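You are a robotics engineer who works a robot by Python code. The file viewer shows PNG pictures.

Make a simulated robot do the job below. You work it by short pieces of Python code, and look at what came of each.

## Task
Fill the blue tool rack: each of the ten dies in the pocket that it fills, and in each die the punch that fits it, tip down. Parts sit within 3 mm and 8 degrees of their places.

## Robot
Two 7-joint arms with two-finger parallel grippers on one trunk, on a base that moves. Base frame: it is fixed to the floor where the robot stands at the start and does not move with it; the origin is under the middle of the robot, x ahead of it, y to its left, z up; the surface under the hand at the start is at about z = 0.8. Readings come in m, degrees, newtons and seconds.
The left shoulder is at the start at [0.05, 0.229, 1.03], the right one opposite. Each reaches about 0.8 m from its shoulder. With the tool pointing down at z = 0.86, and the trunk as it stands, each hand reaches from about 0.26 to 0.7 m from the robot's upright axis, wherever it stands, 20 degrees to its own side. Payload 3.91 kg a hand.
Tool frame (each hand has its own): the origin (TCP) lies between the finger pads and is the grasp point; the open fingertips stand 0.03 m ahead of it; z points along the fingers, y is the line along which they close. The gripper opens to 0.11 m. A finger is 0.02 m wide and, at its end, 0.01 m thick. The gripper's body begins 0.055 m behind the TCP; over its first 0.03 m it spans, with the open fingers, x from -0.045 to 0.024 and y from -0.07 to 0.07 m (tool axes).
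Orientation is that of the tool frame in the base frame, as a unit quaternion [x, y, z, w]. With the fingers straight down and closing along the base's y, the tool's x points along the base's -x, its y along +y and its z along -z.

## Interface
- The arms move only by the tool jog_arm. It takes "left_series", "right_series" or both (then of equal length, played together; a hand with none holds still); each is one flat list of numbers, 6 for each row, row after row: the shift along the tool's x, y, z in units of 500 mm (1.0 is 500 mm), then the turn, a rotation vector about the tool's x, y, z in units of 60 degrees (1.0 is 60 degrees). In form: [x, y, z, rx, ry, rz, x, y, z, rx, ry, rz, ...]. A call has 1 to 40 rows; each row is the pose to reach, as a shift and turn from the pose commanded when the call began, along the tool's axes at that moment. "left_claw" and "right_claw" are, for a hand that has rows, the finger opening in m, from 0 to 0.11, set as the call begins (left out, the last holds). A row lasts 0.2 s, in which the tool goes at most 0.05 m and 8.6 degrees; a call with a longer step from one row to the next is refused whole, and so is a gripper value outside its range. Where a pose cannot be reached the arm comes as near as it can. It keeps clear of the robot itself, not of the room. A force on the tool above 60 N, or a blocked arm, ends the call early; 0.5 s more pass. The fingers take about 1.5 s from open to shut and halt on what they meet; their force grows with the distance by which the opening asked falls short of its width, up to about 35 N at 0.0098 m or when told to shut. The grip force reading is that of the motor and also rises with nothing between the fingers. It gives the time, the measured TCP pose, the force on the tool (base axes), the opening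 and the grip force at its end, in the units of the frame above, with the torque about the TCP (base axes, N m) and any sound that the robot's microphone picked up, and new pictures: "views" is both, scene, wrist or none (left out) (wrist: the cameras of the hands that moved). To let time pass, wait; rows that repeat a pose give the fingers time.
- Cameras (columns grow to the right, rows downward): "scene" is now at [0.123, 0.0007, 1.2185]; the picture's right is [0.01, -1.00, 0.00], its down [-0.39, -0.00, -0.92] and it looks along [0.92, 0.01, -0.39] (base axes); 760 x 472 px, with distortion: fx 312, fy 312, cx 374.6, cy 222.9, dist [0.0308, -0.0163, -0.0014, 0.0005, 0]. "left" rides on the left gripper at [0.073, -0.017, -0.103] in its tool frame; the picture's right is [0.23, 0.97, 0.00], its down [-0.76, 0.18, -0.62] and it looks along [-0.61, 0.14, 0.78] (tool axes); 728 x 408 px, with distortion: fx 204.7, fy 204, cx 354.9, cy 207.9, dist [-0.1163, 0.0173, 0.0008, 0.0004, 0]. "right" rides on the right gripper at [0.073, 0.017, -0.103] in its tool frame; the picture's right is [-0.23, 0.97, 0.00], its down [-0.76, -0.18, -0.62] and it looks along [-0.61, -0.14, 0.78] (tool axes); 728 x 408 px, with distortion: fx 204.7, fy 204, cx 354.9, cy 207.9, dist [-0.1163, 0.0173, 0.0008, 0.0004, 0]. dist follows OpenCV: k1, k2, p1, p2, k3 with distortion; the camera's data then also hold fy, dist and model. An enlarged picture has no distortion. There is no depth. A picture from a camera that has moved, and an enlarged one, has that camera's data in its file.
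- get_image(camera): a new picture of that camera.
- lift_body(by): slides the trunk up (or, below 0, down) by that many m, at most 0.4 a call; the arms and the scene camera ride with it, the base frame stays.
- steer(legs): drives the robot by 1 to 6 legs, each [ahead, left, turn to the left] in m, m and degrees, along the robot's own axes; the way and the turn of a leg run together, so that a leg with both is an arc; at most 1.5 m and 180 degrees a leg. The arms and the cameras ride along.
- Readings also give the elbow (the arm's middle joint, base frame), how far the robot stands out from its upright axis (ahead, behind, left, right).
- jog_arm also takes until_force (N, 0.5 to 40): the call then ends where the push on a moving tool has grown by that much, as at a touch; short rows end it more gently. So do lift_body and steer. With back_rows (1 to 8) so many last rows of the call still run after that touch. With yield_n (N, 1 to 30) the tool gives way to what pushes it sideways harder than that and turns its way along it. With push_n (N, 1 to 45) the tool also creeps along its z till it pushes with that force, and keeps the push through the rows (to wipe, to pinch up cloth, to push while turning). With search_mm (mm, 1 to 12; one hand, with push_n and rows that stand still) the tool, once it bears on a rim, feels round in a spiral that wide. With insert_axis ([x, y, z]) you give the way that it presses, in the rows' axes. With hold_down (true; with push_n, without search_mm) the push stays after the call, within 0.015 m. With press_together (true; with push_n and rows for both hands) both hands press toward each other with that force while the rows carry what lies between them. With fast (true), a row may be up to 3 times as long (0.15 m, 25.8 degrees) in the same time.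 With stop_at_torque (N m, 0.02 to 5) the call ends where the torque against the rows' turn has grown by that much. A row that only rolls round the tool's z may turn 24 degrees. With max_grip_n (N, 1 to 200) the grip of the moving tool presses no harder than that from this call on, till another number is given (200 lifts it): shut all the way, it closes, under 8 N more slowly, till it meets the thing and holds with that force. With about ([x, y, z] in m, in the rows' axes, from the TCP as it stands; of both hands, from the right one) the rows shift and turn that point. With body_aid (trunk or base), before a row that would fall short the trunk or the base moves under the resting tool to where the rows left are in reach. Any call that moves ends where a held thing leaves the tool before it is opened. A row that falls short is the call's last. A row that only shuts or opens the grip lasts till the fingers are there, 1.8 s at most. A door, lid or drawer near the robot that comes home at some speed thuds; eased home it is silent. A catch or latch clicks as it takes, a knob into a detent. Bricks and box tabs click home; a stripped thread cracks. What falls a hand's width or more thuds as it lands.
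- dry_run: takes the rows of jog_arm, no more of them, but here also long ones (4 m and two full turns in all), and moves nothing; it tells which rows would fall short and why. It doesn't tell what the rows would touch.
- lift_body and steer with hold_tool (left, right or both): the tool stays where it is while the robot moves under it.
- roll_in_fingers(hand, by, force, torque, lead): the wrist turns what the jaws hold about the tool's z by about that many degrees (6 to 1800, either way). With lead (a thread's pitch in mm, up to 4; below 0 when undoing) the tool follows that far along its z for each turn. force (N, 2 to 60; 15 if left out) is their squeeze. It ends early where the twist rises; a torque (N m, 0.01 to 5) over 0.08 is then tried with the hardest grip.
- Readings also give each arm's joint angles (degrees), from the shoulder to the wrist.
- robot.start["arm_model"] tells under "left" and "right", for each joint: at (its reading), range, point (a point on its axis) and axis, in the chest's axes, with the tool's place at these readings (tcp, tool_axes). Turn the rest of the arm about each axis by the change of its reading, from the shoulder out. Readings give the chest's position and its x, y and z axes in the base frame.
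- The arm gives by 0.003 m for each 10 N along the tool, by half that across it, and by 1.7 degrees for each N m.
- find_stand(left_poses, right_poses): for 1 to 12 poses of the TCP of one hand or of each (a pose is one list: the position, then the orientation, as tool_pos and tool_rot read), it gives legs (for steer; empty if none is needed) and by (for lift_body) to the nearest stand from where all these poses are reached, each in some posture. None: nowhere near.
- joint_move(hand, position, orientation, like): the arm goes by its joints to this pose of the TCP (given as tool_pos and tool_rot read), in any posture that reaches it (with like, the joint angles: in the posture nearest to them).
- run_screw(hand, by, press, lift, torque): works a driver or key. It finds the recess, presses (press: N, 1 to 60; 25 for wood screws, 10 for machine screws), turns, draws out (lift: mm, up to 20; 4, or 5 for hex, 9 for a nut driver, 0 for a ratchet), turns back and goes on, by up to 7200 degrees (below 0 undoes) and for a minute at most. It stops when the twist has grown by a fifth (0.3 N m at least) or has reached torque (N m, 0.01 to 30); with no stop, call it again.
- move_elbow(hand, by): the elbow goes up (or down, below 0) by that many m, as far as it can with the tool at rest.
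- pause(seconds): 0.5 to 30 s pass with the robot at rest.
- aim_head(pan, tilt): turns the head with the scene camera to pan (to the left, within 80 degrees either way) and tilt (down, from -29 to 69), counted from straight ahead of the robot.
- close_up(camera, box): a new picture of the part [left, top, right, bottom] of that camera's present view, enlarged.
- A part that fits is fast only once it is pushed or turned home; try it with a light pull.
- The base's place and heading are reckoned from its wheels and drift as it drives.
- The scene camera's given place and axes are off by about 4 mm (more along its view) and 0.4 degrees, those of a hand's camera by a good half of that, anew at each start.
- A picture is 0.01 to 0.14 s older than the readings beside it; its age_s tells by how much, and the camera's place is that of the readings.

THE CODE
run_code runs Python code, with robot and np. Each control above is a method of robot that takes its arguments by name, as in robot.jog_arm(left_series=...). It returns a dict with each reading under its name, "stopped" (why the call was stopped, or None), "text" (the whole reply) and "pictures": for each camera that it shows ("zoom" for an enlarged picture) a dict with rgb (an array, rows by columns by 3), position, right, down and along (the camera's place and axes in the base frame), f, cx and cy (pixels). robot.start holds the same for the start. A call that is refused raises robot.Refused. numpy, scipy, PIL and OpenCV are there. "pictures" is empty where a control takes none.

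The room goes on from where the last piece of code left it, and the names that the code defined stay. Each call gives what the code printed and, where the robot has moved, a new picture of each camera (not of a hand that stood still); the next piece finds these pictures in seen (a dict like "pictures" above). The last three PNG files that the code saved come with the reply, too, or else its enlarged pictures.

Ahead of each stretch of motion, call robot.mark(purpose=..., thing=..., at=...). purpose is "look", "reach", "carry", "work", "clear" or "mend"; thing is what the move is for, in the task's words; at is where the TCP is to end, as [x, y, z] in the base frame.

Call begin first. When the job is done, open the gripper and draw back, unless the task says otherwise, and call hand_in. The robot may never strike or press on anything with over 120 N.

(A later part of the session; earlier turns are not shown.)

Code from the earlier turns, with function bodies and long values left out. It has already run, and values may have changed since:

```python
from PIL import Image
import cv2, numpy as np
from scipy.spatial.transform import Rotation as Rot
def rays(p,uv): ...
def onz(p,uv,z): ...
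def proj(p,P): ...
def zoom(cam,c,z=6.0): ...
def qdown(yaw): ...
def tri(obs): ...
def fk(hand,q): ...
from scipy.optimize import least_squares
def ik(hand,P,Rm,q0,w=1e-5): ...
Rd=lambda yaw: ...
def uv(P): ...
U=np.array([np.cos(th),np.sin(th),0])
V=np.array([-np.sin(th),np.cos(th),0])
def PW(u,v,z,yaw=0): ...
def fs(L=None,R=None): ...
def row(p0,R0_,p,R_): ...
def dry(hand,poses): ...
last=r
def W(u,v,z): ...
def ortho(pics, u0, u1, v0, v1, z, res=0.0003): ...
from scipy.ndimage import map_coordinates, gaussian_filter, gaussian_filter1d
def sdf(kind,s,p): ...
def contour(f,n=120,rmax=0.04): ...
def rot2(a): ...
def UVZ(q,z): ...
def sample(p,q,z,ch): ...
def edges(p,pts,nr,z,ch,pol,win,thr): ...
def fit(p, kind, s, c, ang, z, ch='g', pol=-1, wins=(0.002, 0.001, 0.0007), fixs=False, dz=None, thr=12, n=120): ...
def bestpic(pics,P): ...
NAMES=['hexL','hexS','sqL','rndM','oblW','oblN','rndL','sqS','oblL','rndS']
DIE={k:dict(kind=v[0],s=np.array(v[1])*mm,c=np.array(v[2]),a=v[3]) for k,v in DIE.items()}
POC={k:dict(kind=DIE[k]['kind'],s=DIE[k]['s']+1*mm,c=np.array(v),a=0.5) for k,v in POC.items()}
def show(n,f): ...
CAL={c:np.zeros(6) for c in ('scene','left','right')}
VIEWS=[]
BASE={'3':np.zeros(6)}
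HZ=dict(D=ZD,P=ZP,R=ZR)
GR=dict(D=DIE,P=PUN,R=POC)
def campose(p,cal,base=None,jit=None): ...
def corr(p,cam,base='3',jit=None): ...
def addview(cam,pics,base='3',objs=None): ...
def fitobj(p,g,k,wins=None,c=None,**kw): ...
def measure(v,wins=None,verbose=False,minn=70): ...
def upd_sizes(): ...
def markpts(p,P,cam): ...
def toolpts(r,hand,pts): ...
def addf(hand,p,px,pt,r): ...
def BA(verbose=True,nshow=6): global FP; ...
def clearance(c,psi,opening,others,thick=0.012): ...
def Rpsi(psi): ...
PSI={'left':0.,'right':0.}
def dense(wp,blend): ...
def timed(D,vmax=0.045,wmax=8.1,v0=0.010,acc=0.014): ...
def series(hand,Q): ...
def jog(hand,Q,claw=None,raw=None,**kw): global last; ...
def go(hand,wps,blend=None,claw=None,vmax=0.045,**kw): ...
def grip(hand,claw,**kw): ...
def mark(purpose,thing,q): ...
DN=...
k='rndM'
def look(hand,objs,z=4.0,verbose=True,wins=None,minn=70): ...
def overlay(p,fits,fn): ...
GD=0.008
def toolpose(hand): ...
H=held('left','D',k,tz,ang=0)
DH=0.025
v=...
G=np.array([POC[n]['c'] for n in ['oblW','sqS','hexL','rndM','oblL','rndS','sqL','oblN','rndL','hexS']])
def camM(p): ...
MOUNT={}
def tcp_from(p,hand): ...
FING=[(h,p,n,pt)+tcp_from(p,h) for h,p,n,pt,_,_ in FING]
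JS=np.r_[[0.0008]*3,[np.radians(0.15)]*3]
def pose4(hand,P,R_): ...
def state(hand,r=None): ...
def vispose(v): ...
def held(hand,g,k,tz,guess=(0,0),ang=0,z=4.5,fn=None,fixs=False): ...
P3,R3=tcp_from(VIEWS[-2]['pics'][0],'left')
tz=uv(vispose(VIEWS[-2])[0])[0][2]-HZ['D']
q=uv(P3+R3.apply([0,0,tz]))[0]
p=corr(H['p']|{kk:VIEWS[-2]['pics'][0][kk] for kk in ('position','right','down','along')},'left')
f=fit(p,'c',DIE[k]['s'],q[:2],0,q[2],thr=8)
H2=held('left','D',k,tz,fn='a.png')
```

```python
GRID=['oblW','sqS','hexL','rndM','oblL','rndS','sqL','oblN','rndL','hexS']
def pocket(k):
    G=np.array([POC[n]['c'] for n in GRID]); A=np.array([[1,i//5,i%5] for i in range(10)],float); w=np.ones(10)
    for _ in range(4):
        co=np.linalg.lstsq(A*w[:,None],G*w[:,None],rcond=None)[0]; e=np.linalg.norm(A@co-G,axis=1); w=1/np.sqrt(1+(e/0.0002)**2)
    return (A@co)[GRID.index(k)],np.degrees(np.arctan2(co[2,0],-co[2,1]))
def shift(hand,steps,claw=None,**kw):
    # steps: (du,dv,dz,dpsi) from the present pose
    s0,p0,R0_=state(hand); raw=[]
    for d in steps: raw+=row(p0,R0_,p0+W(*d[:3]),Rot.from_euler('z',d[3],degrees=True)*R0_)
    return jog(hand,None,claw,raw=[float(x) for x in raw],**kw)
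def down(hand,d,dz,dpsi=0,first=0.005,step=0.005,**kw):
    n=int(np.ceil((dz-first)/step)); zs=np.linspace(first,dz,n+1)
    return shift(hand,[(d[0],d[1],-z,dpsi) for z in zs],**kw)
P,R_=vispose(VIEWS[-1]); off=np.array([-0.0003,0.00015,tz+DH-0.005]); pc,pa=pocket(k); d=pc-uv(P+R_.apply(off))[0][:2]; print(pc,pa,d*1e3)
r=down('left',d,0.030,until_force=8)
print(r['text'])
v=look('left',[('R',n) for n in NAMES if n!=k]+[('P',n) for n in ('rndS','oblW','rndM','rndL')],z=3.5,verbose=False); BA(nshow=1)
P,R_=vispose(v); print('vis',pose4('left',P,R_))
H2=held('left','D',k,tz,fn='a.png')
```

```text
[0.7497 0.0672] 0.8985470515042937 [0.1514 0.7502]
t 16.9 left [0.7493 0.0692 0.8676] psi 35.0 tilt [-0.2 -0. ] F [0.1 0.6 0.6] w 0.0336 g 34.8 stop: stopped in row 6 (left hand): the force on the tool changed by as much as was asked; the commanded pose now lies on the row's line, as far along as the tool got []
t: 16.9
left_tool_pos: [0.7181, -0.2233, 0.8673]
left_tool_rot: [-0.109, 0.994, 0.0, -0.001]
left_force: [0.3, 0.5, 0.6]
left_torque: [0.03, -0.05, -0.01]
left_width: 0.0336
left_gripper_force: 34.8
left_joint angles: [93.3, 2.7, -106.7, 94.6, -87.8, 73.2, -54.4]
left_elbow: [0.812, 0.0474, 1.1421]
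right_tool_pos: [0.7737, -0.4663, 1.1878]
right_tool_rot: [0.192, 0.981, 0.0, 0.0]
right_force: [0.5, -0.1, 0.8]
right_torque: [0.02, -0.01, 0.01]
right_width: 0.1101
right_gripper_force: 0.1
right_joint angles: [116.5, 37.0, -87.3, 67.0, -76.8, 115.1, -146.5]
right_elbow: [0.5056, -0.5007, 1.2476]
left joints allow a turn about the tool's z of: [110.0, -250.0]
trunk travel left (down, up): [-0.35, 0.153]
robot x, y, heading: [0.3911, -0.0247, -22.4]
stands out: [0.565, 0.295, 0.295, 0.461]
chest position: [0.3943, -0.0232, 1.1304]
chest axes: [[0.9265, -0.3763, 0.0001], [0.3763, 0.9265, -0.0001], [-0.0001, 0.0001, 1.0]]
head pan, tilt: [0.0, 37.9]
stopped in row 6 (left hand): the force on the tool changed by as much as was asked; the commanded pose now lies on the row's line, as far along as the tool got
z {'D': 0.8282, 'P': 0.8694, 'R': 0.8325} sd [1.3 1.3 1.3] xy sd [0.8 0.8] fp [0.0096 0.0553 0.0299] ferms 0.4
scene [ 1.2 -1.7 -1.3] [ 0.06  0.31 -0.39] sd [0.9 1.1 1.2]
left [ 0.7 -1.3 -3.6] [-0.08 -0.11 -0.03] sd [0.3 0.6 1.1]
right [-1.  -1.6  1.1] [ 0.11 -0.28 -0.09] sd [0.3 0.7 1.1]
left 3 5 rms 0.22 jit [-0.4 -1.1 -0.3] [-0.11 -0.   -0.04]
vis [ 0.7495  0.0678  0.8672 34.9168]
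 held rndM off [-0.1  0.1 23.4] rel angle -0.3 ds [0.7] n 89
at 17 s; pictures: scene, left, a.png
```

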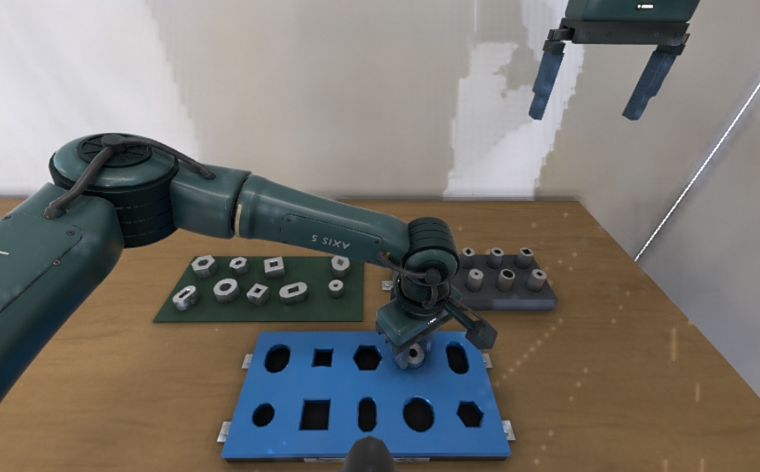

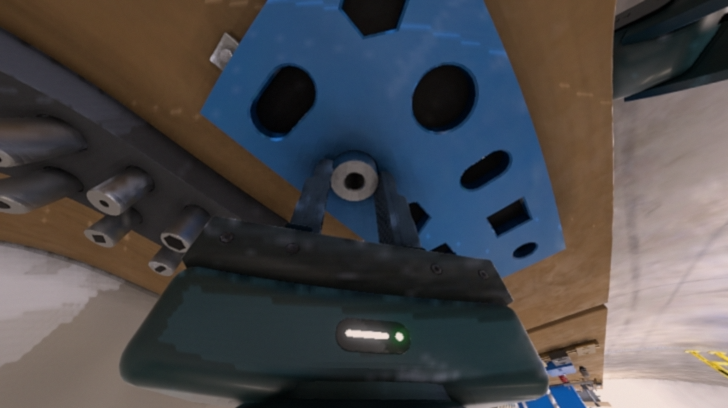

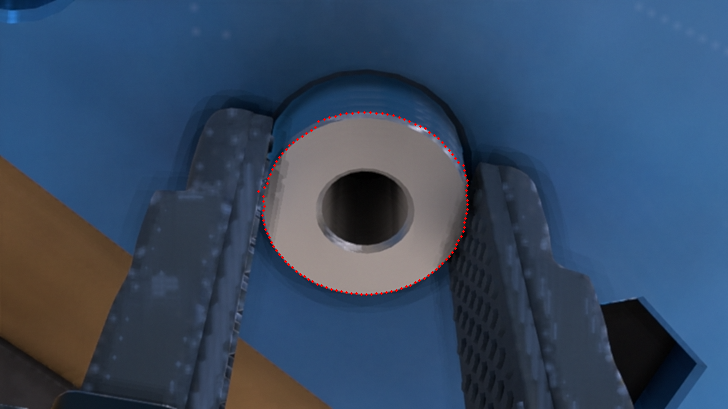

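```python
HZ['S']=0.8438; SEAT={}; GR['S']=SEAT; ONMAT=[n for n in NAMES]
_fitobj=fitobj
def fitobj(p,g,k,wins=None,c=None,**kw):
    if g=='S':
        d=SEAT[k]; return fit(p,d['kind'],d['s'],d['c'] if c is None else c,d['a'],HZ['S'],wins=wins or (0.002,0.001,0.0007),thr=8,ch='r',**kw)
    return _fitobj(p,g,k,wins,c,**kw)
def corr(p,cam,base='3',jit=None):
    o,M=campose(p,CAL[cam],BASE[base],jit)
    for ch,i in (('g',None),('b',2),('r',0)):
        if '_g'+ch not in p:
            im=p['rgb'].astype(np.float32); p['_g'+ch]=gaussian_filter(im.mean(2) if i is None else im[...,i],0.8)
    q=dict(p); q.update(position=o,right=M[:,0],down=M[:,1],along=M[:,2]); return q
LOG=[]
def localize(hand,objs,z=3.5,verbose=False):
    v=look(hand,objs,z=z,verbose=verbose,wins=(0.003,0.0015,0.0008),minn=80)
    if v is None: return None
    VIEWS.remove(v) if False else VIEWS.pop(); LOG.append(v)
    ob=list(v['obs'])
    if ob:
        X=np.array([UVZ(pocket(k)[0] if g=='R' else GR[g][k]['c'],HZ[g]) for g,k in ob]); nn=np.array([v['obs'][o]['n'] for o in ob])
        sg=np.array([dict(D=0.00025,P=0.00015,R=0.00025,S=0.0004,H=0.00015,T=0.0003)[g] for g,k in ob])
        def res(j,raw=False):
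            o,M=campose(v['pics'][0],CAL[hand],None,j*JS); Y=(X-o)@M
            e=((Y[:,:2]/Y[:,2:]-nn)*Y[:,2:]**2/np.linalg.norm(Y,axis=1)[:,None]/sg[:,None]).ravel()
            return e if raw else np.r_[np.sign(e)*np.sqrt(4*np.log1p(e*e/4)),j]
        so=least_squares(res,np.zeros(6)); v['jit']=so.x*JS
        print(' loc',hand,len(ob),'rms',round(float(np.sqrt(np.mean(res(so.x,True)**2))),2),'jit',(uv(v['jit'][:3])[0]*1e3).round(1),np.degrees(v['jit'][3:]).round(2))
    else: print(' loc: nothing seen')
    return v
def seat(k,c=None):
    SEAT[k]=dict(kind=DIE[k]['kind'],s=DIE[k]['s'].copy(),c=pocket(k)[0] if c is None else c,a=pocket(k)[1])
def to_die(k,psi,prev):
    op=max(DIE[prev]['s'][0]+0.012,DIE[k]['s'][0]+0.016); s=state('left')[0]; c=DIE[k]['c']
    print('clear',clearance(c,psi,op,{n:DIE[n] for n in ONMAT if n!=k}),clearance(s[:2],s[3],op,{n:SEAT[n] for n in SEAT if n!=prev}))
    mark('clear',DN[prev]+' die',s[:3]); grip('left',op)
    zt=0.905; mark('reach',DN[k]+' die',[c[0],c[1],HZ['D']+0.03-GD])
    go('left',[[s[0],s[1],zt,s[3]],[c[0],c[1],zt,psi],[c[0],c[1],HZ['D']+0.03+0.018,psi]],blend=[(0.02,0.04),(0.04,0.02)])
def aim_die(k,psi):
    v=localize('left',[('D',n) for n in ONMAT]); P,R_=vispose(v); s=pose4('left',P,R_)
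    p=corr(v['pics'][v['objs'].index(('D',k))],'left','3',v['jit']); f=fitobj(p,'D',k); overlay(p,[f],'a.png')
    d=f['c']-uv(P+R_.apply([0,0,0.025]))[0][:2]; sym=dict(c=1e-9,s=90,h=60,o=180)[DIE[k]['kind']]
    da=0 if DIE[k]['kind']=='c' else (f['a']+(30 if DIE[k]['kind']=='h' else 0)-s[3]+sym/2)%sym-sym/2
    print(' aim',k,'d',(d*1e3).round(1),'da',round(da,1),'n',f['n'],'moved',((f['c']-DIE[k]['c'])*1e3).round(1),'z',round(s[2],4))
    assert f['n']>70 and np.linalg.norm(d)<0.005 and abs(da)<4
    return d,da,s[2]-(HZ['D']+0.03-GD)+0.001
def pick_die(k,psi):
    d,da,dz=aim_die(k,psi)
    shift('left',[(d[0],d[1],-dz*0.35,da),(d[0],d[1],-dz*0.75,da),(d[0],d[1],-dz,da)])
    grip('left',DIE[k]['s'][0]-0.011); ONMAT.remove(k)
    v=localize('left',[('D',n) for n in ONMAT]); s=pose4('left',*vispose(v)) if v else state('left')[0]
    tz=s[2]-HZ['D']; a=DIE[k]['a']+da*0-psi
    H=held('left','D',k,tz,ang=a,fn='b.png'); H['tz']=tz
    assert abs(last['left_width']-DIE[k]['s'][0])<0.003
    return H
def carry_die(k,H,psi):
    s=state('left')[0]; pc,pa=pocket(k); tz=H['tz']; o=uv(Rpsi(psi).apply(H['off']))[0]
    zc=HZ['S']+0.022+DH+tz; zh=HZ['R']+0.013+DH+tz
    mark('carry',DN[k]+' die',[pc[0],pc[1],HZ['S']+tz])
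    go('left',[[s[0],s[1],zc,s[3]],[pc[0]-o[0],pc[1]-o[1],zc,psi],[pc[0]-o[0],pc[1]-o[1],zh,psi]],blend=[(0.02,0.035),(0.03,0.016)])
def rackobjs(k): return [('R',n) for n in NAMES if n!=k and n not in SEAT]+[('S',n) for n in SEAT]+[('P',n) for n in ('rndS','oblW','hexL','hexS','oblL')]
def aim_pocket(k,H):
    v=localize('left',rackobjs(k)); P,R_=vispose(v); s=pose4('left',P,R_)
    H2=held('left','D',k,H['tz'],guess=H['off'][:2],ang=H['ang'],fn='c.png')
    off=(H['off']+H2['off'])/2; ang=(H['ang']+H2['ang'])/2
    assert np.linalg.norm(H['off']-H2['off'])<0.0015
    pc,pa=pocket(k); d=pc-uv(P+R_.apply(off+[0,0,DH-0.005]))[0][:2]; sym=dict(c=1e-9,s=90,h=60,o=180)[DIE[k]['kind']]
    da=0 if DIE[k]['kind']=='c' else (pa-(s[3]+ang)+sym/2)%sym-sym/2
    print(' aim pocket',k,'d',(d*1e3).round(1),'da',round(da,1),'z',round(s[2],4))
    assert np.linalg.norm(d)<0.005 and abs(da)<4
    return d,da,s[2]-HZ['S']-H['tz']
def insert_die(k,H):
    d,da,dz=aim_pocket(k,H)
    down('left',d,dz+0.004,da,until_force=10)
    v=localize('left',rackobjs(k)); P,R_=vispose(v); s=pose4('left',P,R_)
    H3=held('left','D',k,H['tz'],guess=H['off'][:2],ang=H['ang'],fn='c.png')
    top=uv(P+R_.apply(H3['off']))[0]; print(' die top',top,'over seat',round((top[2]-HZ['S'])*1e3,1),'from pocket',((top[:2]-pocket(k)[0])*1e3).round(1))
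    ok=abs(top[2]-HZ['S'])<0.002
    if ok: seat(k,top[:2])
    return ok
seat('rndM'); ONMAT.remove('rndM')
k='oblW'; to_die(k,15.9,'rndM'); print(aim_die(k,15.9))
```

```text
clear (0.03572004482238448, 'rndS') None
t 17.7 left [0.7493 0.0692 0.8675] psi 35.0 tilt [-0.2 -0. ] F [-0.3 -0.8  0.2] w 0.0507 g 0.1 stop: None []
t 19.9 left [0.9551 0.1986 0.8753] psi 16.1 tilt [-0.  0.] F [-0.1  0.4 -0.1] w 0.0507 g 0.0 stop: None []
 loc left 7 rms 0.35 jit [ 1.2 -0.8 -0. ] [-0.16 -0.08  0.07]
 aim oblW d [1.4 2.7] da -1.3 n 95 moved [-0.1  0.1] z 0.8754
(array([0.0014, 0.0027]), np.float64(-1.327190676614876), np.float64(0.02616145940727399))
at 20 s; pictures: scene, left, a.png
```

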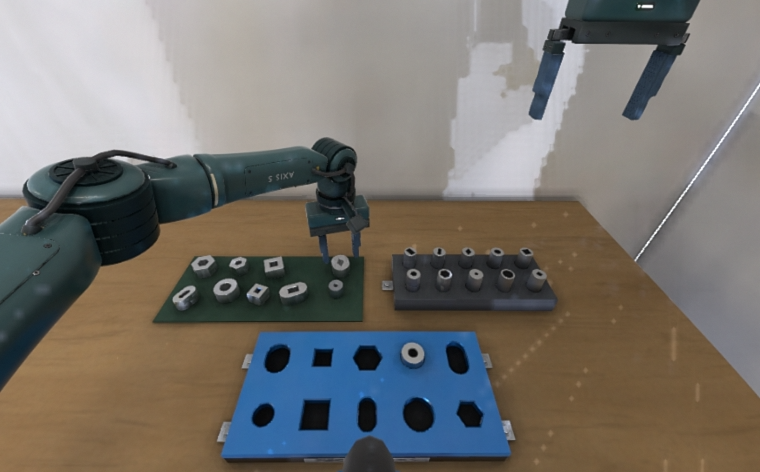

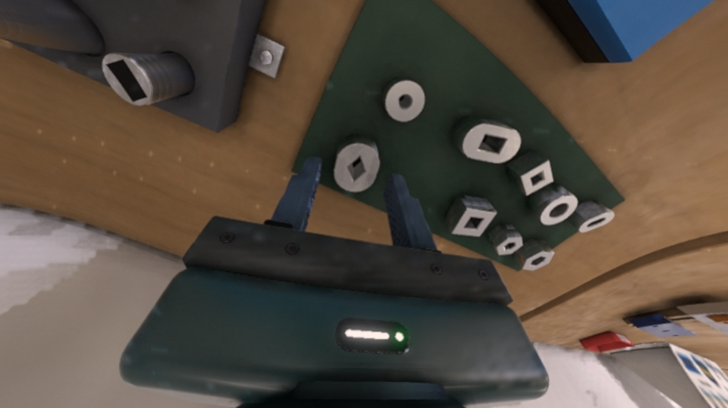

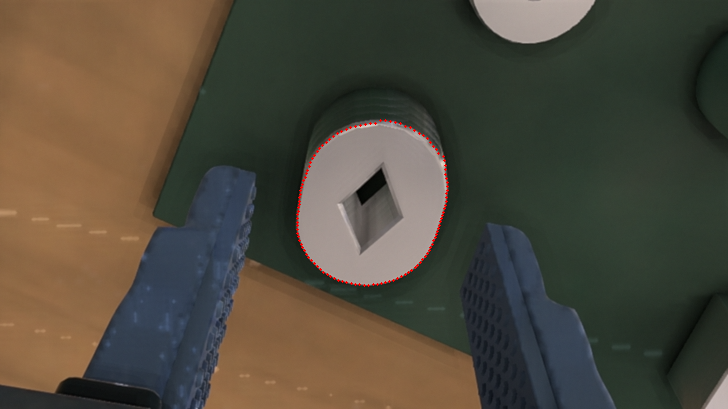

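```python
H=pick_die(k,15.9)
carry_die(k,H,0.9-H['ang']*0.5)
print(aim_pocket(k,H))
```

```text
loc left 7 rms 0.35 jit [ 1.2 -0.8 -0. ] [-0.16 -0.08  0.07]
 aim oblW d [1.4 2.7] da -1.3 n 96 moved [-0.1  0.1] z 0.8754
t 20.9 left [0.958  0.2009 0.85  ] psi 14.6 tilt [-0. -0.] F [-0.5 -0.3  0.1] w 0.0507 g 0.0 stop: None []
t 21.7 left [0.9584 0.2008 0.8504] psi 14.8 tilt [0.  0.1] F [ 0.3 -0.7  0.5] w 0.0355 g 35.1 stop: None []
 loc left 6 rms 0.25 jit [-0.2  0.2 -0.5] [-0.05  0.04 -0.03]
 held oblW off [ 0.5  0.1 21.7] rel angle 1.0 ds [-0.07  0.29] n 101
t 23.9 left [0.746  0.281  0.8923] psi 0.6 tilt [-0.1 -0.1] F [ 0.6 -0.2 -2.2] w 0.0355 g 35.3 stop: None []
 loc left 8 rms 4.81 jit [ 0.8 -1.1  0.5] [-0.12  0.04 -0.03]
 held oblW off [ 0.6  0.1 21.7] rel angle 0.8 ds [-0.3   0.26] n 110
 aim pocket oblW d [ 0.1 -2.3] da -0.5 z 0.8927
(array([ 0.0001, -0.0023]), np.float64(-0.5392341248079475), np.float64(0.027249182864509724))
at 24 s; pictures: scene, left, a.png, b.png, c.png
```

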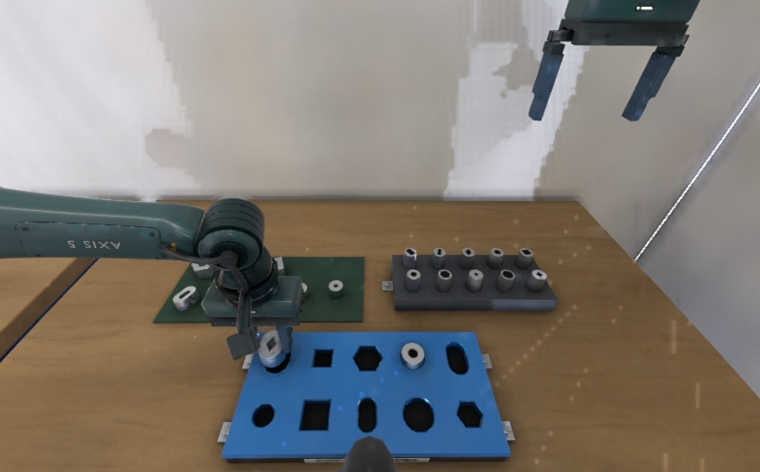

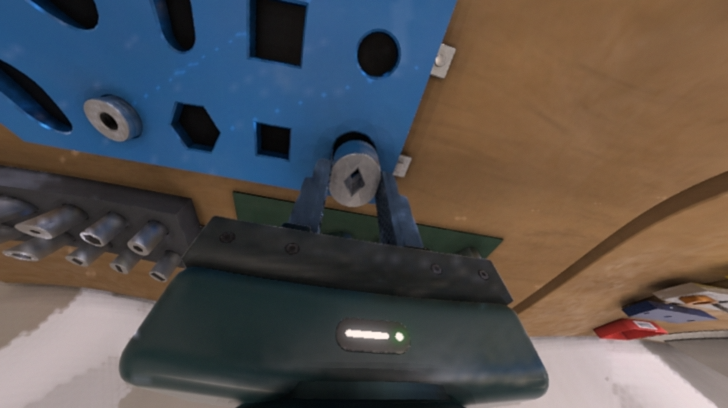

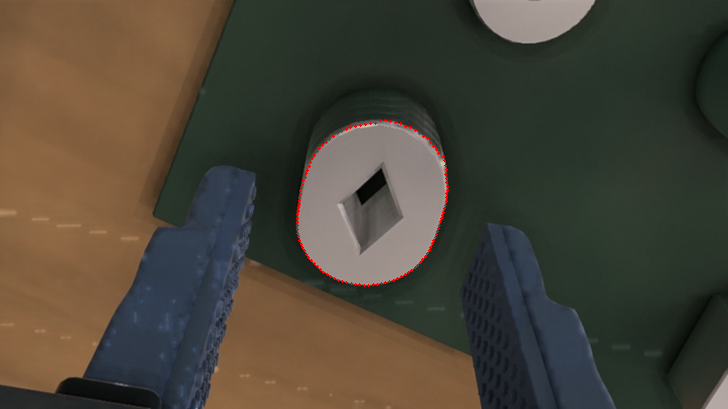

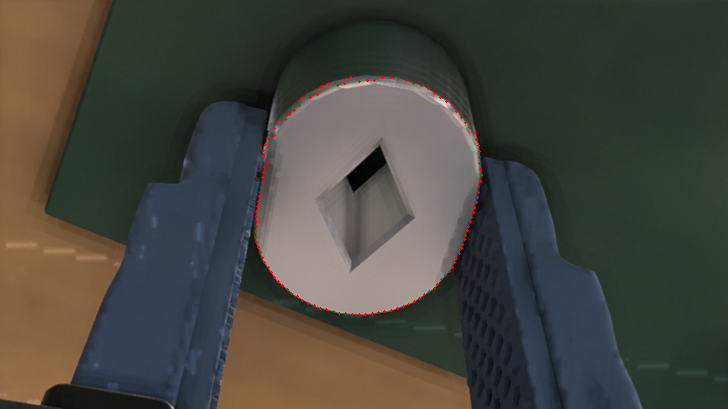

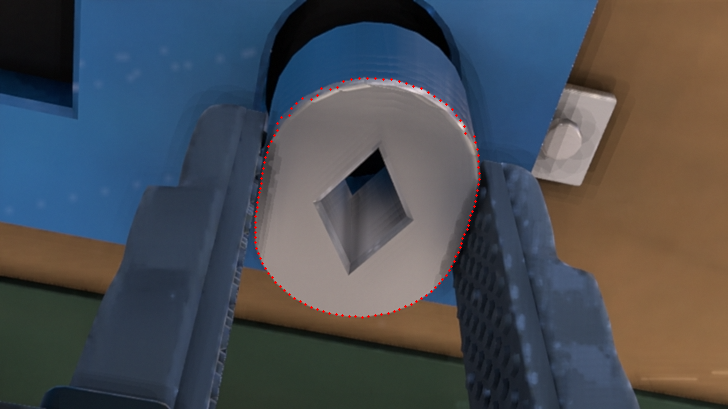

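```python
def resid(v):
    o,M=campose(v['pics'][0],CAL[v['cam']],None,v['jit'])
    for (g,n),ob in v['obs'].items():
        d=M@np.r_[ob['n'],1]; X=o+d*(HZ[g]-o[2])/d[2]; c=pocket(n)[0] if g=='R' else GR[g][n]['c']
        print('  ',g,n,((uv(X)[0][:2]-c)*1e3).round(1),ob['f']['n'],((ob['f']['s']-GR[g][n]['s'])*1e3).round(1))
resid(LOG[-1]); Image.fromarray(LOG[-1]['pics'][0]['rgb']).save('a.png')
```

```text
R hexL [ 0.1 -0. ] 94 [-0.]
   R sqL [-0.1 -3.5] 89 [0.6]
   R oblN [0.4 0.2] 91 [ 0.7 -0.6]
   R sqS [ 0.2 -4.2] 88 [-0.7]
   R rndS [-0.2  1.2] 120 [1.]
   S rndM [-0.1  0.3] 86 [1.2]
   P hexL [ 0.  -0.1] 120 [-0.1]
   P hexS [ 0. -0.] 120 [-0.1]
at 24 s; pictures: a.png
```

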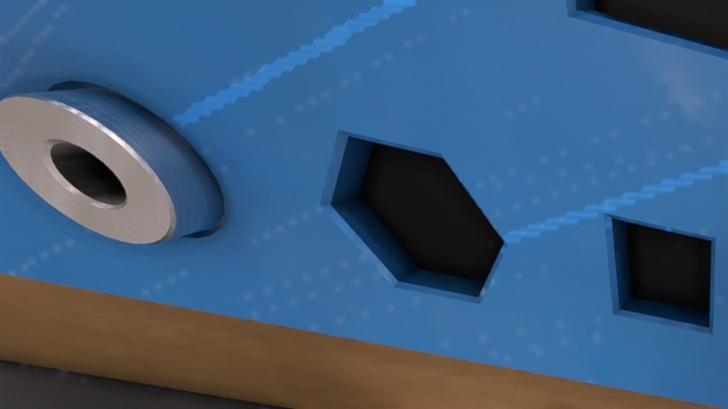

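```python
def corr(p,cam,base='3',jit=None):
    o,M=campose(p,CAL[cam],BASE[base],jit)
    if '_v2' not in p:
        im=p['rgb'].astype(np.float32); p['_v2']=1
        p['_gg']=gaussian_filter(im.mean(2),0.8); p['_gr']=gaussian_filter(im[...,0],0.8)
        p['_gb']=gaussian_filter(np.clip(im[...,2]-im[...,0],0,40)*2.5,0.8)
    q=dict(p); q.update(position=o,right=M[:,0],down=M[:,1],along=M[:,2]); return q
im=LOG[-1]['pics'][0]['rgb']; print(im[200,420],im[180,350],im[275,410],im[100,450])
vv=LOG[-1]
for DZ in [(0.0015,0.0135),(0.0015,0.014),(0.001,0.014),(0.002,0.014)]:
    print(DZ); measure(vv,verbose=True)
```

```text
[22 20 19] [10 32 57] [ 6 28 50] [ 55 109 161]
(0.0015, 0.0135)
R hexL [ 0.2 -0.2] -0.2 [-0.2] 95 
R sqL [0.1 0.8] -0.1 [-1.4] 120 
R oblN [0.5 0.1] -0.6 [ 0.5 -1.1] 91 
R sqS [0.2 0.4] 0.1 [-1.] 120 
R rndS [0.  0.4] -0.1 [-0.6] 120 
S rndM [-0.1  0.3] 0.3 [1.4] 93 
P hexL [ 0.1 -0.1] 0.0 [0.1] 118 
P hexS [ 0.1 -0. ] 0.2 [-0.] 120 
(0.0015, 0.014)
R hexL [ 0.4 -0.5] -0.1 [0.1] 95 
R sqL [0.1 0.7] -0.1 [-1.3] 120 
R oblN [ 0.6 -0.1] -0.6 [ 0.9 -0.9] 91 
R sqS [0.3 0.3] 0.1 [-0.7] 120 
R rndS [0.  0.4] 0.0 [-0.5] 120 
S rndM [-0.1  0.3] 0.3 [1.4] 93 
P hexL [ 0.1 -0.1] 0.0 [0.1] 118 
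P hexS [ 0.1 -0. ] 0.2 [-0.] 120 
(0.001, 0.014)
R hexL [ 0.3 -0.4] -0.0 [0.3] 95 
R sqL [0.1 0.8] -0.1 [-1.2] 120 
R oblN [0.5 0.1] -0.6 [ 1.3 -0.6] 90 
R sqS [0.2 0.4] 0.2 [-0.6] 120 
R rndS [0.  0.4] -0.0 [-0.5] 120 
S rndM [-0.1  0.3] 0.3 [1.4] 93 
P hexL [ 0.1 -0.1] 0.0 [0.1] 118 
P hexS [ 0.1 -0. ] 0.2 [-0.] 120 
(0.002, 0.014)
R hexL [ 0.5 -0.6] -0.1 [-0.1] 95 
R sqL [0.1 0.7] -0.1 [-1.3] 120 
R oblN [ 0.4 -0.3] -0.6 [ 0.6 -0.8] 91 
R sqS [0.4 0.3] 0.1 [-0.9] 120 
R rndS [0.  0.4] -0.1 [-0.5] 120 
S rndM [-0.1  0.3] 0.3 [1.4] 93 
P hexL [ 0.1 -0.1] 0.0 [0.1] 118 
P hexS [ 0.1 -0. ] 0.2 [-0.] 120
at 24 s; pictures: none, as the robot has not moved
```

```python
DZ=(0.0015,0.014)
for _ in range(2):
    for v in VIEWS: measure(v)
    BA(False); upd_sizes()
print(HZ,{n:(POC[n]['s']*1e3).round(1) for n in POC}); print(np.array([POC[n]['c']-pocket(n)[0] for n in GRID]).T*1e3)
HZ['S']=HZ['R']+0.0113; SEAT['rndM']['c']=pocket('rndM')[0]
ok=insert_die(k,H); print(ok); resid(LOG[-2])
```

```text
{'D': 0.8281829462475064, 'P': 0.8693933293309114, 'R': 0.8330701177489243, 'S': 0.8438} {'oblW': array([36.7, 46.8]), 'sqS': array([29.2]), 'hexL': array([40.9]), 'rndM': array([35.6]), 'oblL': array([30.7, 52.7]), 'rndS': array([29.2]), 'sqL': array([37.1]), 'oblN': array([24.6, 43. ]), 'rndL': array([42.7]), 'hexS': array([32.1])}
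[[ 0.023   0.0149  0.0242 -0.0429 -0.0143 -0.1021  0.0998 -0.0183 -0.0132  0.0289]
 [ 0.0799 -0.1297 -0.0188  0.0398  0.0047  0.053  -0.0274 -0.057   0.0111  0.0239]]
 loc left 8 rms 0.61 jit [ 0.7 -1.1  0.5] [-0.12  0.09  0.01]
 held oblW off [ 0.5  0.1 21.7] rel angle 0.4 ds [-0.43  0.26] n 109
 aim pocket oblW d [ 0.4 -2.1] da -0.4 z 0.8927
t 25.5 left [0.7478 0.2763 0.8747] psi 0.0 tilt [-0.1 -0.1] F [ 0.6  0.  -1.8] w 0.0355 g 35.6 stop: stopped in row 5 (left hand): the force on the tool changed by as much as was asked; the commanded pose now lies on the row's line, as far along as the tool got []
 loc left 6 rms 0.51 jit [-0.7  0.6  1.2] [-0.14 -0.    0.03]
 held oblW off [ 0.5  0.  21.7] rel angle 0.7 ds [-0.37  0.34] n 111
 die top [0.7466 0.2767 0.8543] over seat 9.9 from pocket [ 0.2 -0.8]
False
   R hexL [-0.  -0.1] 95 [0.]
   R sqL [-0.1 -0. ] 120 [-0.2]
   R oblN [0.4 0.2] 91 [ 1.1 -1. ]
   R sqS [-0.  -0.1] 120 [-0.3]
   R rndS [-0.2  0.3] 119 [-0.7]
   S rndM [-0.4  0.9] 87 [1.]
   P hexL [ 0.1 -0.1] 120 [-0.1]
   P hexS [-0. -0.] 120 [-0.1]
at 26 s; pictures: scene, left, c.png
```

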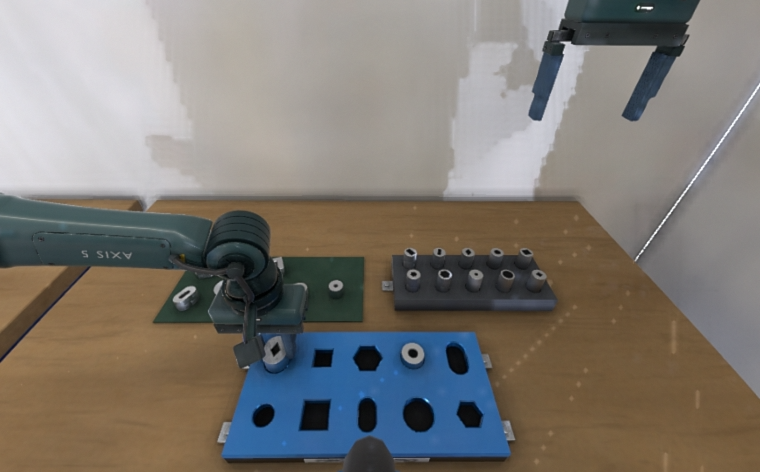

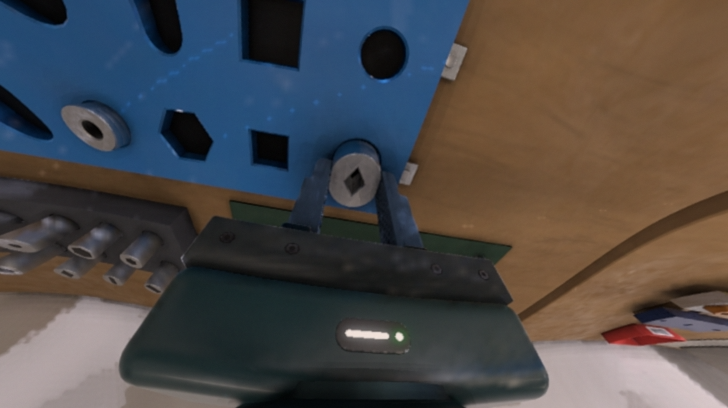

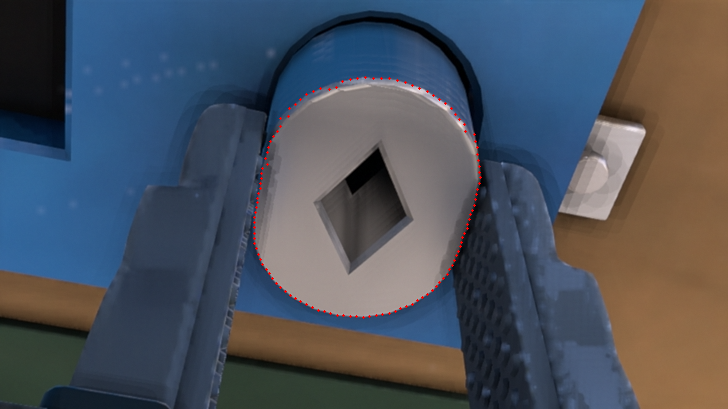

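```python
CMD={'left':list(vispose(LOG[-1])),'right':list(state('right')[1:])}; ERR=[]
def cmd4(hand): return pose4(hand,*CMD[hand])
def jog(hand,Q,claw=None,**kw):
    global last
    if claw is not None: kw[hand+'_claw']=float(claw)
    p0,R0_=CMD[hand]; raw=[0.]*6
    if Q is not None: raw=[float(x) for q in Q for x in row(p0,R0_,W(*q[:3]),Rpsi(q[3]))]
    r=robot.jog_arm(**{hand+'_series':raw},**kw); last=r
    if Q is not None: PSI[hand]=Q[-1][3]; CMD[hand]=[W(*Q[-1][:3]),Rpsi(Q[-1][3])]
    s,P,R_=state(hand); F=np.array(r[hand+'_force']); zt=R_.apply([0,0,1])
    if r['stopped'] and Q is not None:
        if 'until_force' in kw and np.ptp(np.array(Q)[:,:2],axis=0).max()<0.004: CMD[hand][0]=W(Q[-1][0],Q[-1][1],s[2])
        else: CMD[hand]=[P,R_]
    print('t',r['t'],hand,s[:3].round(4),'psi',round(s[3],1),'tilt',np.degrees([zt@U,zt@V]).round(1),'F',uv(F)[0].round(1),'w',r[hand+'_width'],'g',r[hand+'_gripper_force'],'stop:',(r['stopped'] or '')[:75],[l for l in r['text'].split('\n') if 'sound' in l.lower() or 'short' in l.lower()])
    return r
def go(hand,wps,blend=None,claw=None,vmax=0.045,**kw):
    blend=blend or [(0.03,0.03)]*(len(wps)-1)
    Q=timed(dense([cmd4(hand)]+list(wps),blend),vmax); assert len(Q)<=40,len(Q)
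    r=jog(hand,Q,claw,**kw); assert not r['stopped'],r['stopped']; return r
def grip(hand,claw,**kw): return jog(hand,None,claw,**kw)
def fuse(v,gain,tag=''):
    hand=v['cam']; P,R_=vispose(v); e=P-CMD[hand][0]; w=(R_*CMD[hand][1].inv()).as_rotvec()
    ERR.append((hand,tag,uv(e)[0]*1e3,np.degrees(uv(w)[0]))); print(' err',tag,ERR[-1][2].round(1),ERR[-1][3].round(2))
    CMD[hand]=[CMD[hand][0]+gain*e,Rot.from_rotvec(gain*w)*CMD[hand][1]]
def lower(hand,q,first=0.005,step=0.005,**kw):
    z0=cmd4(hand)[2]; dz=z0-q[2]; n=max(1,int(np.ceil((dz-first)/step)))
    return jog(hand,[[q[0],q[1],z0-z,q[3]] for z in np.linspace(first,dz,n+1)],**kw)
def check_die(k,H):
    v=localize('left',rackobjs(k)); P,R_=vispose(v); fuse(v,0.3,'seated')
    H3=held('left','D',k,H['tz'],guess=H['off'][:2],ang=H['ang'],fn='c.png')
    top=uv(P+R_.apply(H3['off']))[0]; print(' die top',top,'over seat',round((top[2]-HZ['S'])*1e3,1),'from pocket',((top[:2]-pocket(k)[0])*1e3).round(1))
    ok=abs(top[2]-HZ['S'])<0.002
    if ok: seat(k,top[:2])
    return ok
pc,pa=pocket(k); o=uv(Rpsi(0.2).apply(H['off']))[0]
lower('left',[pc[0]-o[0],pc[1]-o[1],HZ['S']+H['tz']-0.004,0.2],first=0.002,until_force=15)
print(check_die(k,H))
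```

```text
t 26.6 left [0.7459 0.2775 0.8651] psi 0.0 tilt [-0.1  0.3] F [-1.6  4.4  7.2] w 0.0355 g 34.8 stop:  []
 loc left 4 rms 0.29 jit [ 0.9 -0.4  0.6] [-0.1  -0.07  0.08]
 err seated [-0.  -0.2  3.9] [ 0.23  0.02 -0.11]
 held oblW off [ 0.5  0.1 21.7] rel angle 0.5 ds [-0.33  0.37] n 110
 die top [0.7464 0.2772 0.8442] over seat -0.1 from pocket [-0.  -0.2]
True
at 27 s; pictures: scene, left, c.png
```

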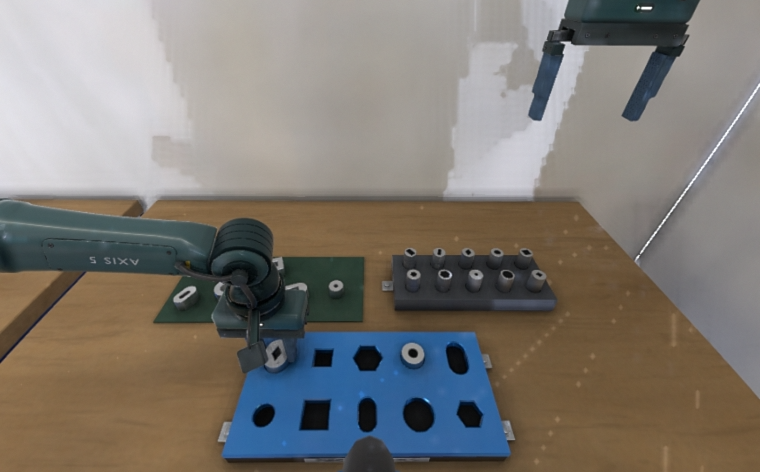

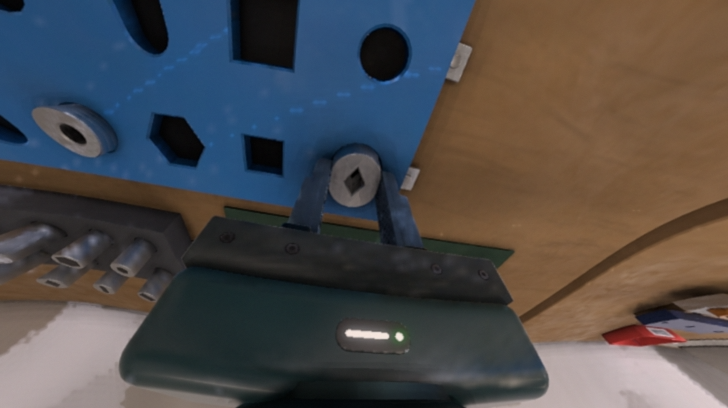

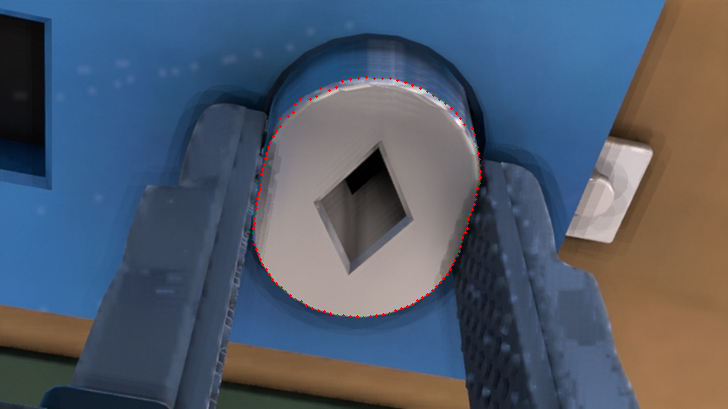

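```python
CMD['left'][0]=CMD['left'][0]-np.array([0,0,0.3*0.0039])
def release(hand,op):
    s=state(hand)[0]; c=cmd4(hand)
    if s[2]-c[2]>0.0022: jog(hand,[[c[0],c[1],s[2]-0.001,c[3]]],op)
    else: grip(hand,op)
    if abs(last[hand+'_width']-op)>0.004: grip(hand,op)
def to_die(k,psi,prev):
    op=max(DIE[prev]['s'][0]+0.012,DIE[k]['s'][0]+0.016); s=cmd4('left'); c=DIE[k]['c']
    print('clear',clearance(c,psi,op,{n:DIE[n] for n in ONMAT if n!=k}),clearance(s[:2],s[3],op,{n:SEAT[n] for n in SEAT if n!=prev}))
    mark('clear',DN[prev]+' die',s[:3]); release('left',op)
    zt=0.905; mark('reach',DN[k]+' die',[c[0],c[1],HZ['D']+0.03-GD])
    go('left',[[s[0],s[1],zt,s[3]],[c[0],c[1],zt,psi],[c[0],c[1],HZ['D']+0.03+0.016,psi]],blend=[(0.02,0.04),(0.04,0.02)])
SYM=dict(c=1e-9,s=90,h=60,o=180,r=180,d=180)
def wrap(a,sym): return (a+sym/2)%sym-sym/2
def pick_die(k,psi):
    v=localize('left',[('D',n) for n in ONMAT]); fuse(v,0.4,'over die')
    p=corr(v['pics'][v['objs'].index(('D',k))],'left','3',v['jit']); f=fitobj(p,'D',k); overlay(p,[f],'a.png'); kind=DIE[k]['kind']
    a=(f['a']+DIE[k]['a'])/2; da=0 if kind=='c' else wrap(a+(30 if kind=='h' else 0)-psi,SYM[kind])
    print(' aim',k,'da',round(da,1),'n',f['n'],'moved',((f['c']-DIE[k]['c'])*1e3).round(1))
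    assert f['n']>70 and np.linalg.norm(f['c']-DIE[k]['c'])<0.002 and abs(da)<3 and np.linalg.norm(ERR[-1][2])<4.5
    c=f['c']; z0=cmd4('left')[2]; z1=HZ['D']+0.03-GD-0.0005
    jog('left',[[c[0],c[1],z0+(z1-z0)*t,psi+da] for t in (0.35,0.75,1)])
    grip('left',DIE[k]['s'][0]-0.011); ONMAT.remove(k)
    v=localize('left',[('D',n) for n in ONMAT]) if ONMAT else None
    if v and len(v['obs'])>=2: fuse(v,0.3,'gripped'); s=pose4('left',*vispose(v))
    else: s=state('left')[0]
    tz=s[2]-HZ['D']; H=held('left','D',k,tz,ang=a-psi-da,fn='b.png'); H['tz']=tz
    assert abs(last['left_width']-DIE[k]['s'][0])<0.003
    return H
def place_psi(k,ang,psi): return psi if DIE[k]['kind']=='c' else psi+wrap(pocket(k)[1]-(psi+ang),SYM[DIE[k]['kind']])
def carry_die(k,H,psi):
    s=cmd4('left'); pc,pa=pocket(k); tz=H['tz']; psi=place_psi(k,H['ang'],psi); o=uv(Rpsi(psi).apply(H['off']))[0]
    zc=HZ['S']+0.022+DH+tz; zh=HZ['R']+0.013+DH+tz
    mark('carry',DN[k]+' die',[pc[0],pc[1],HZ['S']+tz])
    go('left',[[s[0],s[1],zc,s[3]],[pc[0]-o[0],pc[1]-o[1],zc,psi],[pc[0]-o[0],pc[1]-o[1],zh,psi]],blend=[(0.02,0.035),(0.03,0.016)])
def aim_pocket(k,H):
    v=localize('left',rackobjs(k)); 
    H2=held('left','D',k,H['tz'],guess=H['off'][:2],ang=H['ang'],fn='c.png')
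    assert np.linalg.norm(H['off']-H2['off'])<0.0015 and abs(H['ang']-H2['ang'])<3
    H['off']=(H['off']+H2['off'])/2; H['ang']=(H['ang']+H2['ang'])/2
    fuse(v,0.5,'over pocket'); assert np.linalg.norm(ERR[-1][2])<4.5
def insert_die(k,H):
    psi=place_psi(k,H['ang'],cmd4('left')[3]); o=uv(Rpsi(psi).apply(H['off']))[0]; pc=pocket(k)[0]
    lower('left',[pc[0]-o[0],pc[1]-o[1],HZ['S']+H['tz']-0.002,psi],until_force=15)
    return check_die(k,H)
def check_die(k,H):
    v=localize('left',rackobjs(k)); P,R_=vispose(v); fuse(v,0.0,'seated')
    H3=held('left','D',k,H['tz'],guess=H['off'][:2],ang=H['ang'],fn='c.png')
    top=uv(P+R_.apply(H3['off']))[0]; print(' die top',top,'over seat',round((top[2]-HZ['S'])*1e3,1),'from pocket',((top[:2]-pocket(k)[0])*1e3).round(1))
    ok=abs(top[2]-HZ['S'])<0.002
    if ok: seat(k,top[:2])
    return ok
k='sqL'; to_die(k,20.7,'oblW'); H=pick_die(k,20.7); carry_die(k,H,0.9); aim_pocket(k,H)
```

```text
clear (0.01921100272125874, 'hexS') (0.1547462738105129, 'rndM')
t 27.4 left [0.7465 0.2757 0.8638] psi 0.1 tilt [-0.   0.3] F [0.8 0.1 0.6] w 0.0518 g 0.2 stop:  []
t 29.5 left [0.9491 0.3373 0.8743] psi 20.4 tilt [ 0.2 -0.1] F [ 0.2  0.1 -0.1] w 0.0518 g 0.1 stop:  []
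 loc left 6 rms 0.55 jit [ 0.9 -0.5  0.3] [-0.02 -0.05 -0.1 ]
 err over die [-0.8 -1.8  0.5] [-0.07 -0.27 -0.4 ]
 aim sqL da -0.0 n 103 moved [ 0.1 -0.1]
t 30.5 left [0.9518 0.3395 0.8503] psi 20.8 tilt [ 0.1 -0. ] F [-0.6 -0.3  0.5] w 0.0518 g 0.0 stop:  []
t 31.2 left [0.951  0.3395 0.851 ] psi 20.8 tilt [ 0.2 -0.1] F [0.4 0.3 1.9] w 0.0356 g 35.0 stop:  []
 loc left 4 rms 0.41 jit [-0.1 -1.3  0.4] [-0.01  0.02 -0.03]
 err gripped [-0.2 -0.3  1.7] [-0.07 -0.15  0.06]
 held sqL off [-0.2 -0.2 23.2] rel angle -0.2 ds [0.47] n 96
t 33.8 left [0.6689 0.2044 0.8941] psi 1.2 tilt [-0.1  0.4] F [-0.3  0.1 -1.9] w 0.0355 g 35.0 stop:  []
 loc left 7 rms 0.85 jit [ 0.4 -0.5  0.3] [-0.08 -0.02 -0.01]
 held sqL off [-0.2 -0.2 23.2] rel angle -0.5 ds [0.46] n 94
 err over pocket [ 2.  -2.6  0. ] [0.28 0.   0.14]
at 34 s; pictures: scene, left, a.png, b.png, c.png
```

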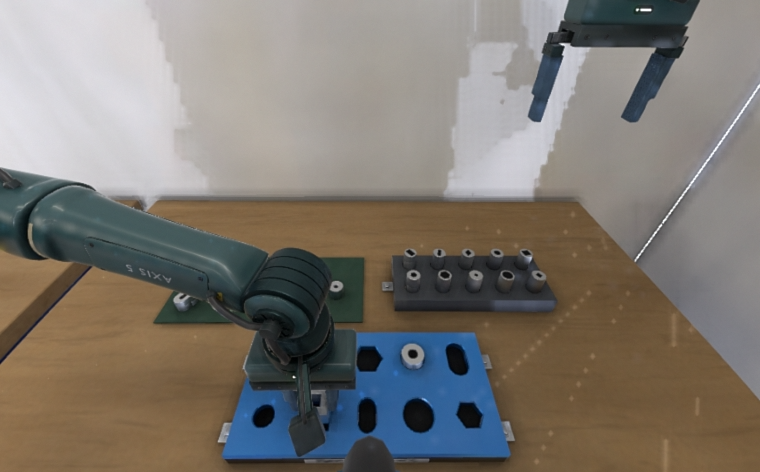

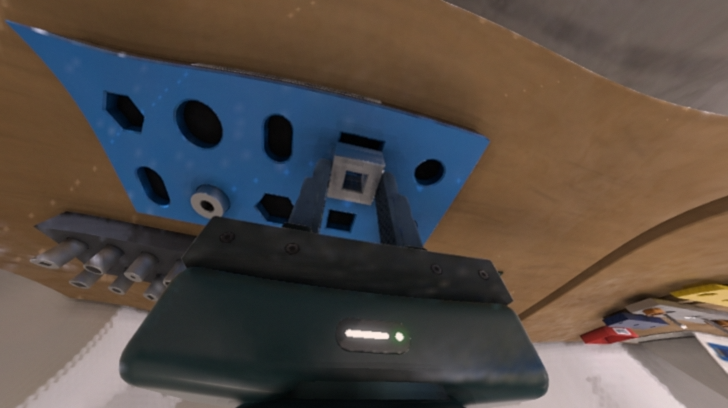

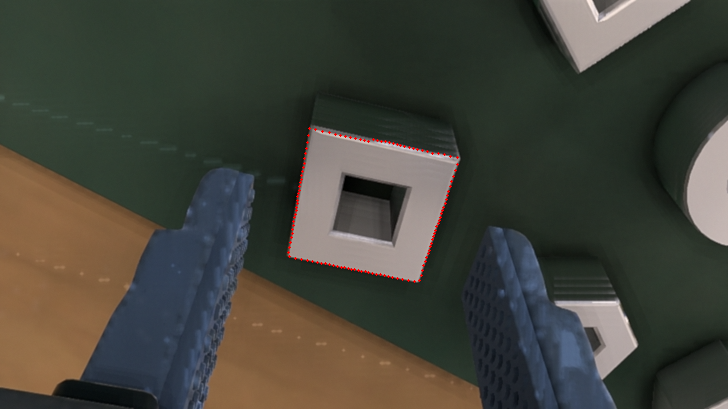

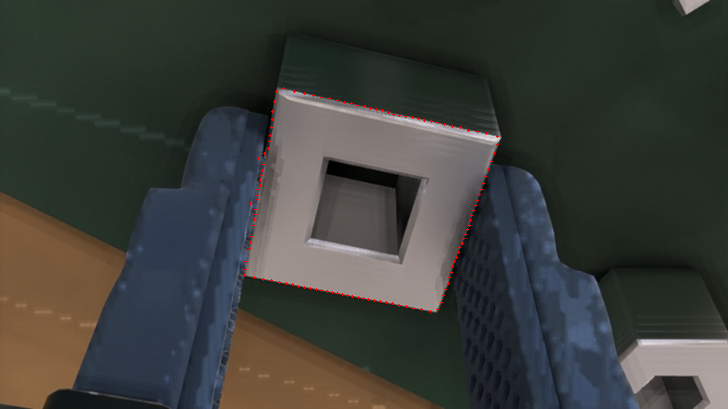

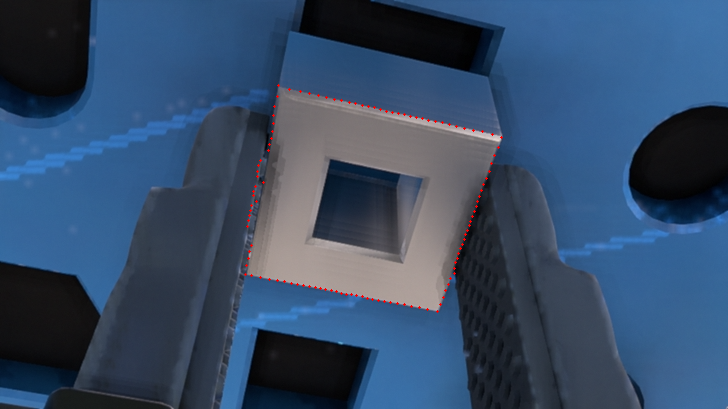

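```python
fuse(LOG[-1],0.2,'again')
ok=insert_die(k,H); print(ok)
```

```text
err again [ 1.  -1.3  0. ] [0.14 0.   0.07]
t 35.5 left [0.6678 0.2068 0.8679] psi 1.3 tilt [ 0.1 -0.1] F [ 0.  -0.5  2.4] w 0.0355 g 35.4 stop:  []
 loc left 5 rms 0.18 jit [-0.3 -0.2 -0.2] [-0.02  0.06 -0.08]
 err seated [ 0.1 -0.   2. ] [-0.13 -0.   -0.02]
 held sqL off [-0.2 -0.4 23.2] rel angle -0.2 ds [0.59] n 91
 die top [0.6677 0.206  0.8444] over seat 0.0 from pocket [ 0.1 -0.2]
True
at 36 s; pictures: scene, left, c.png
```

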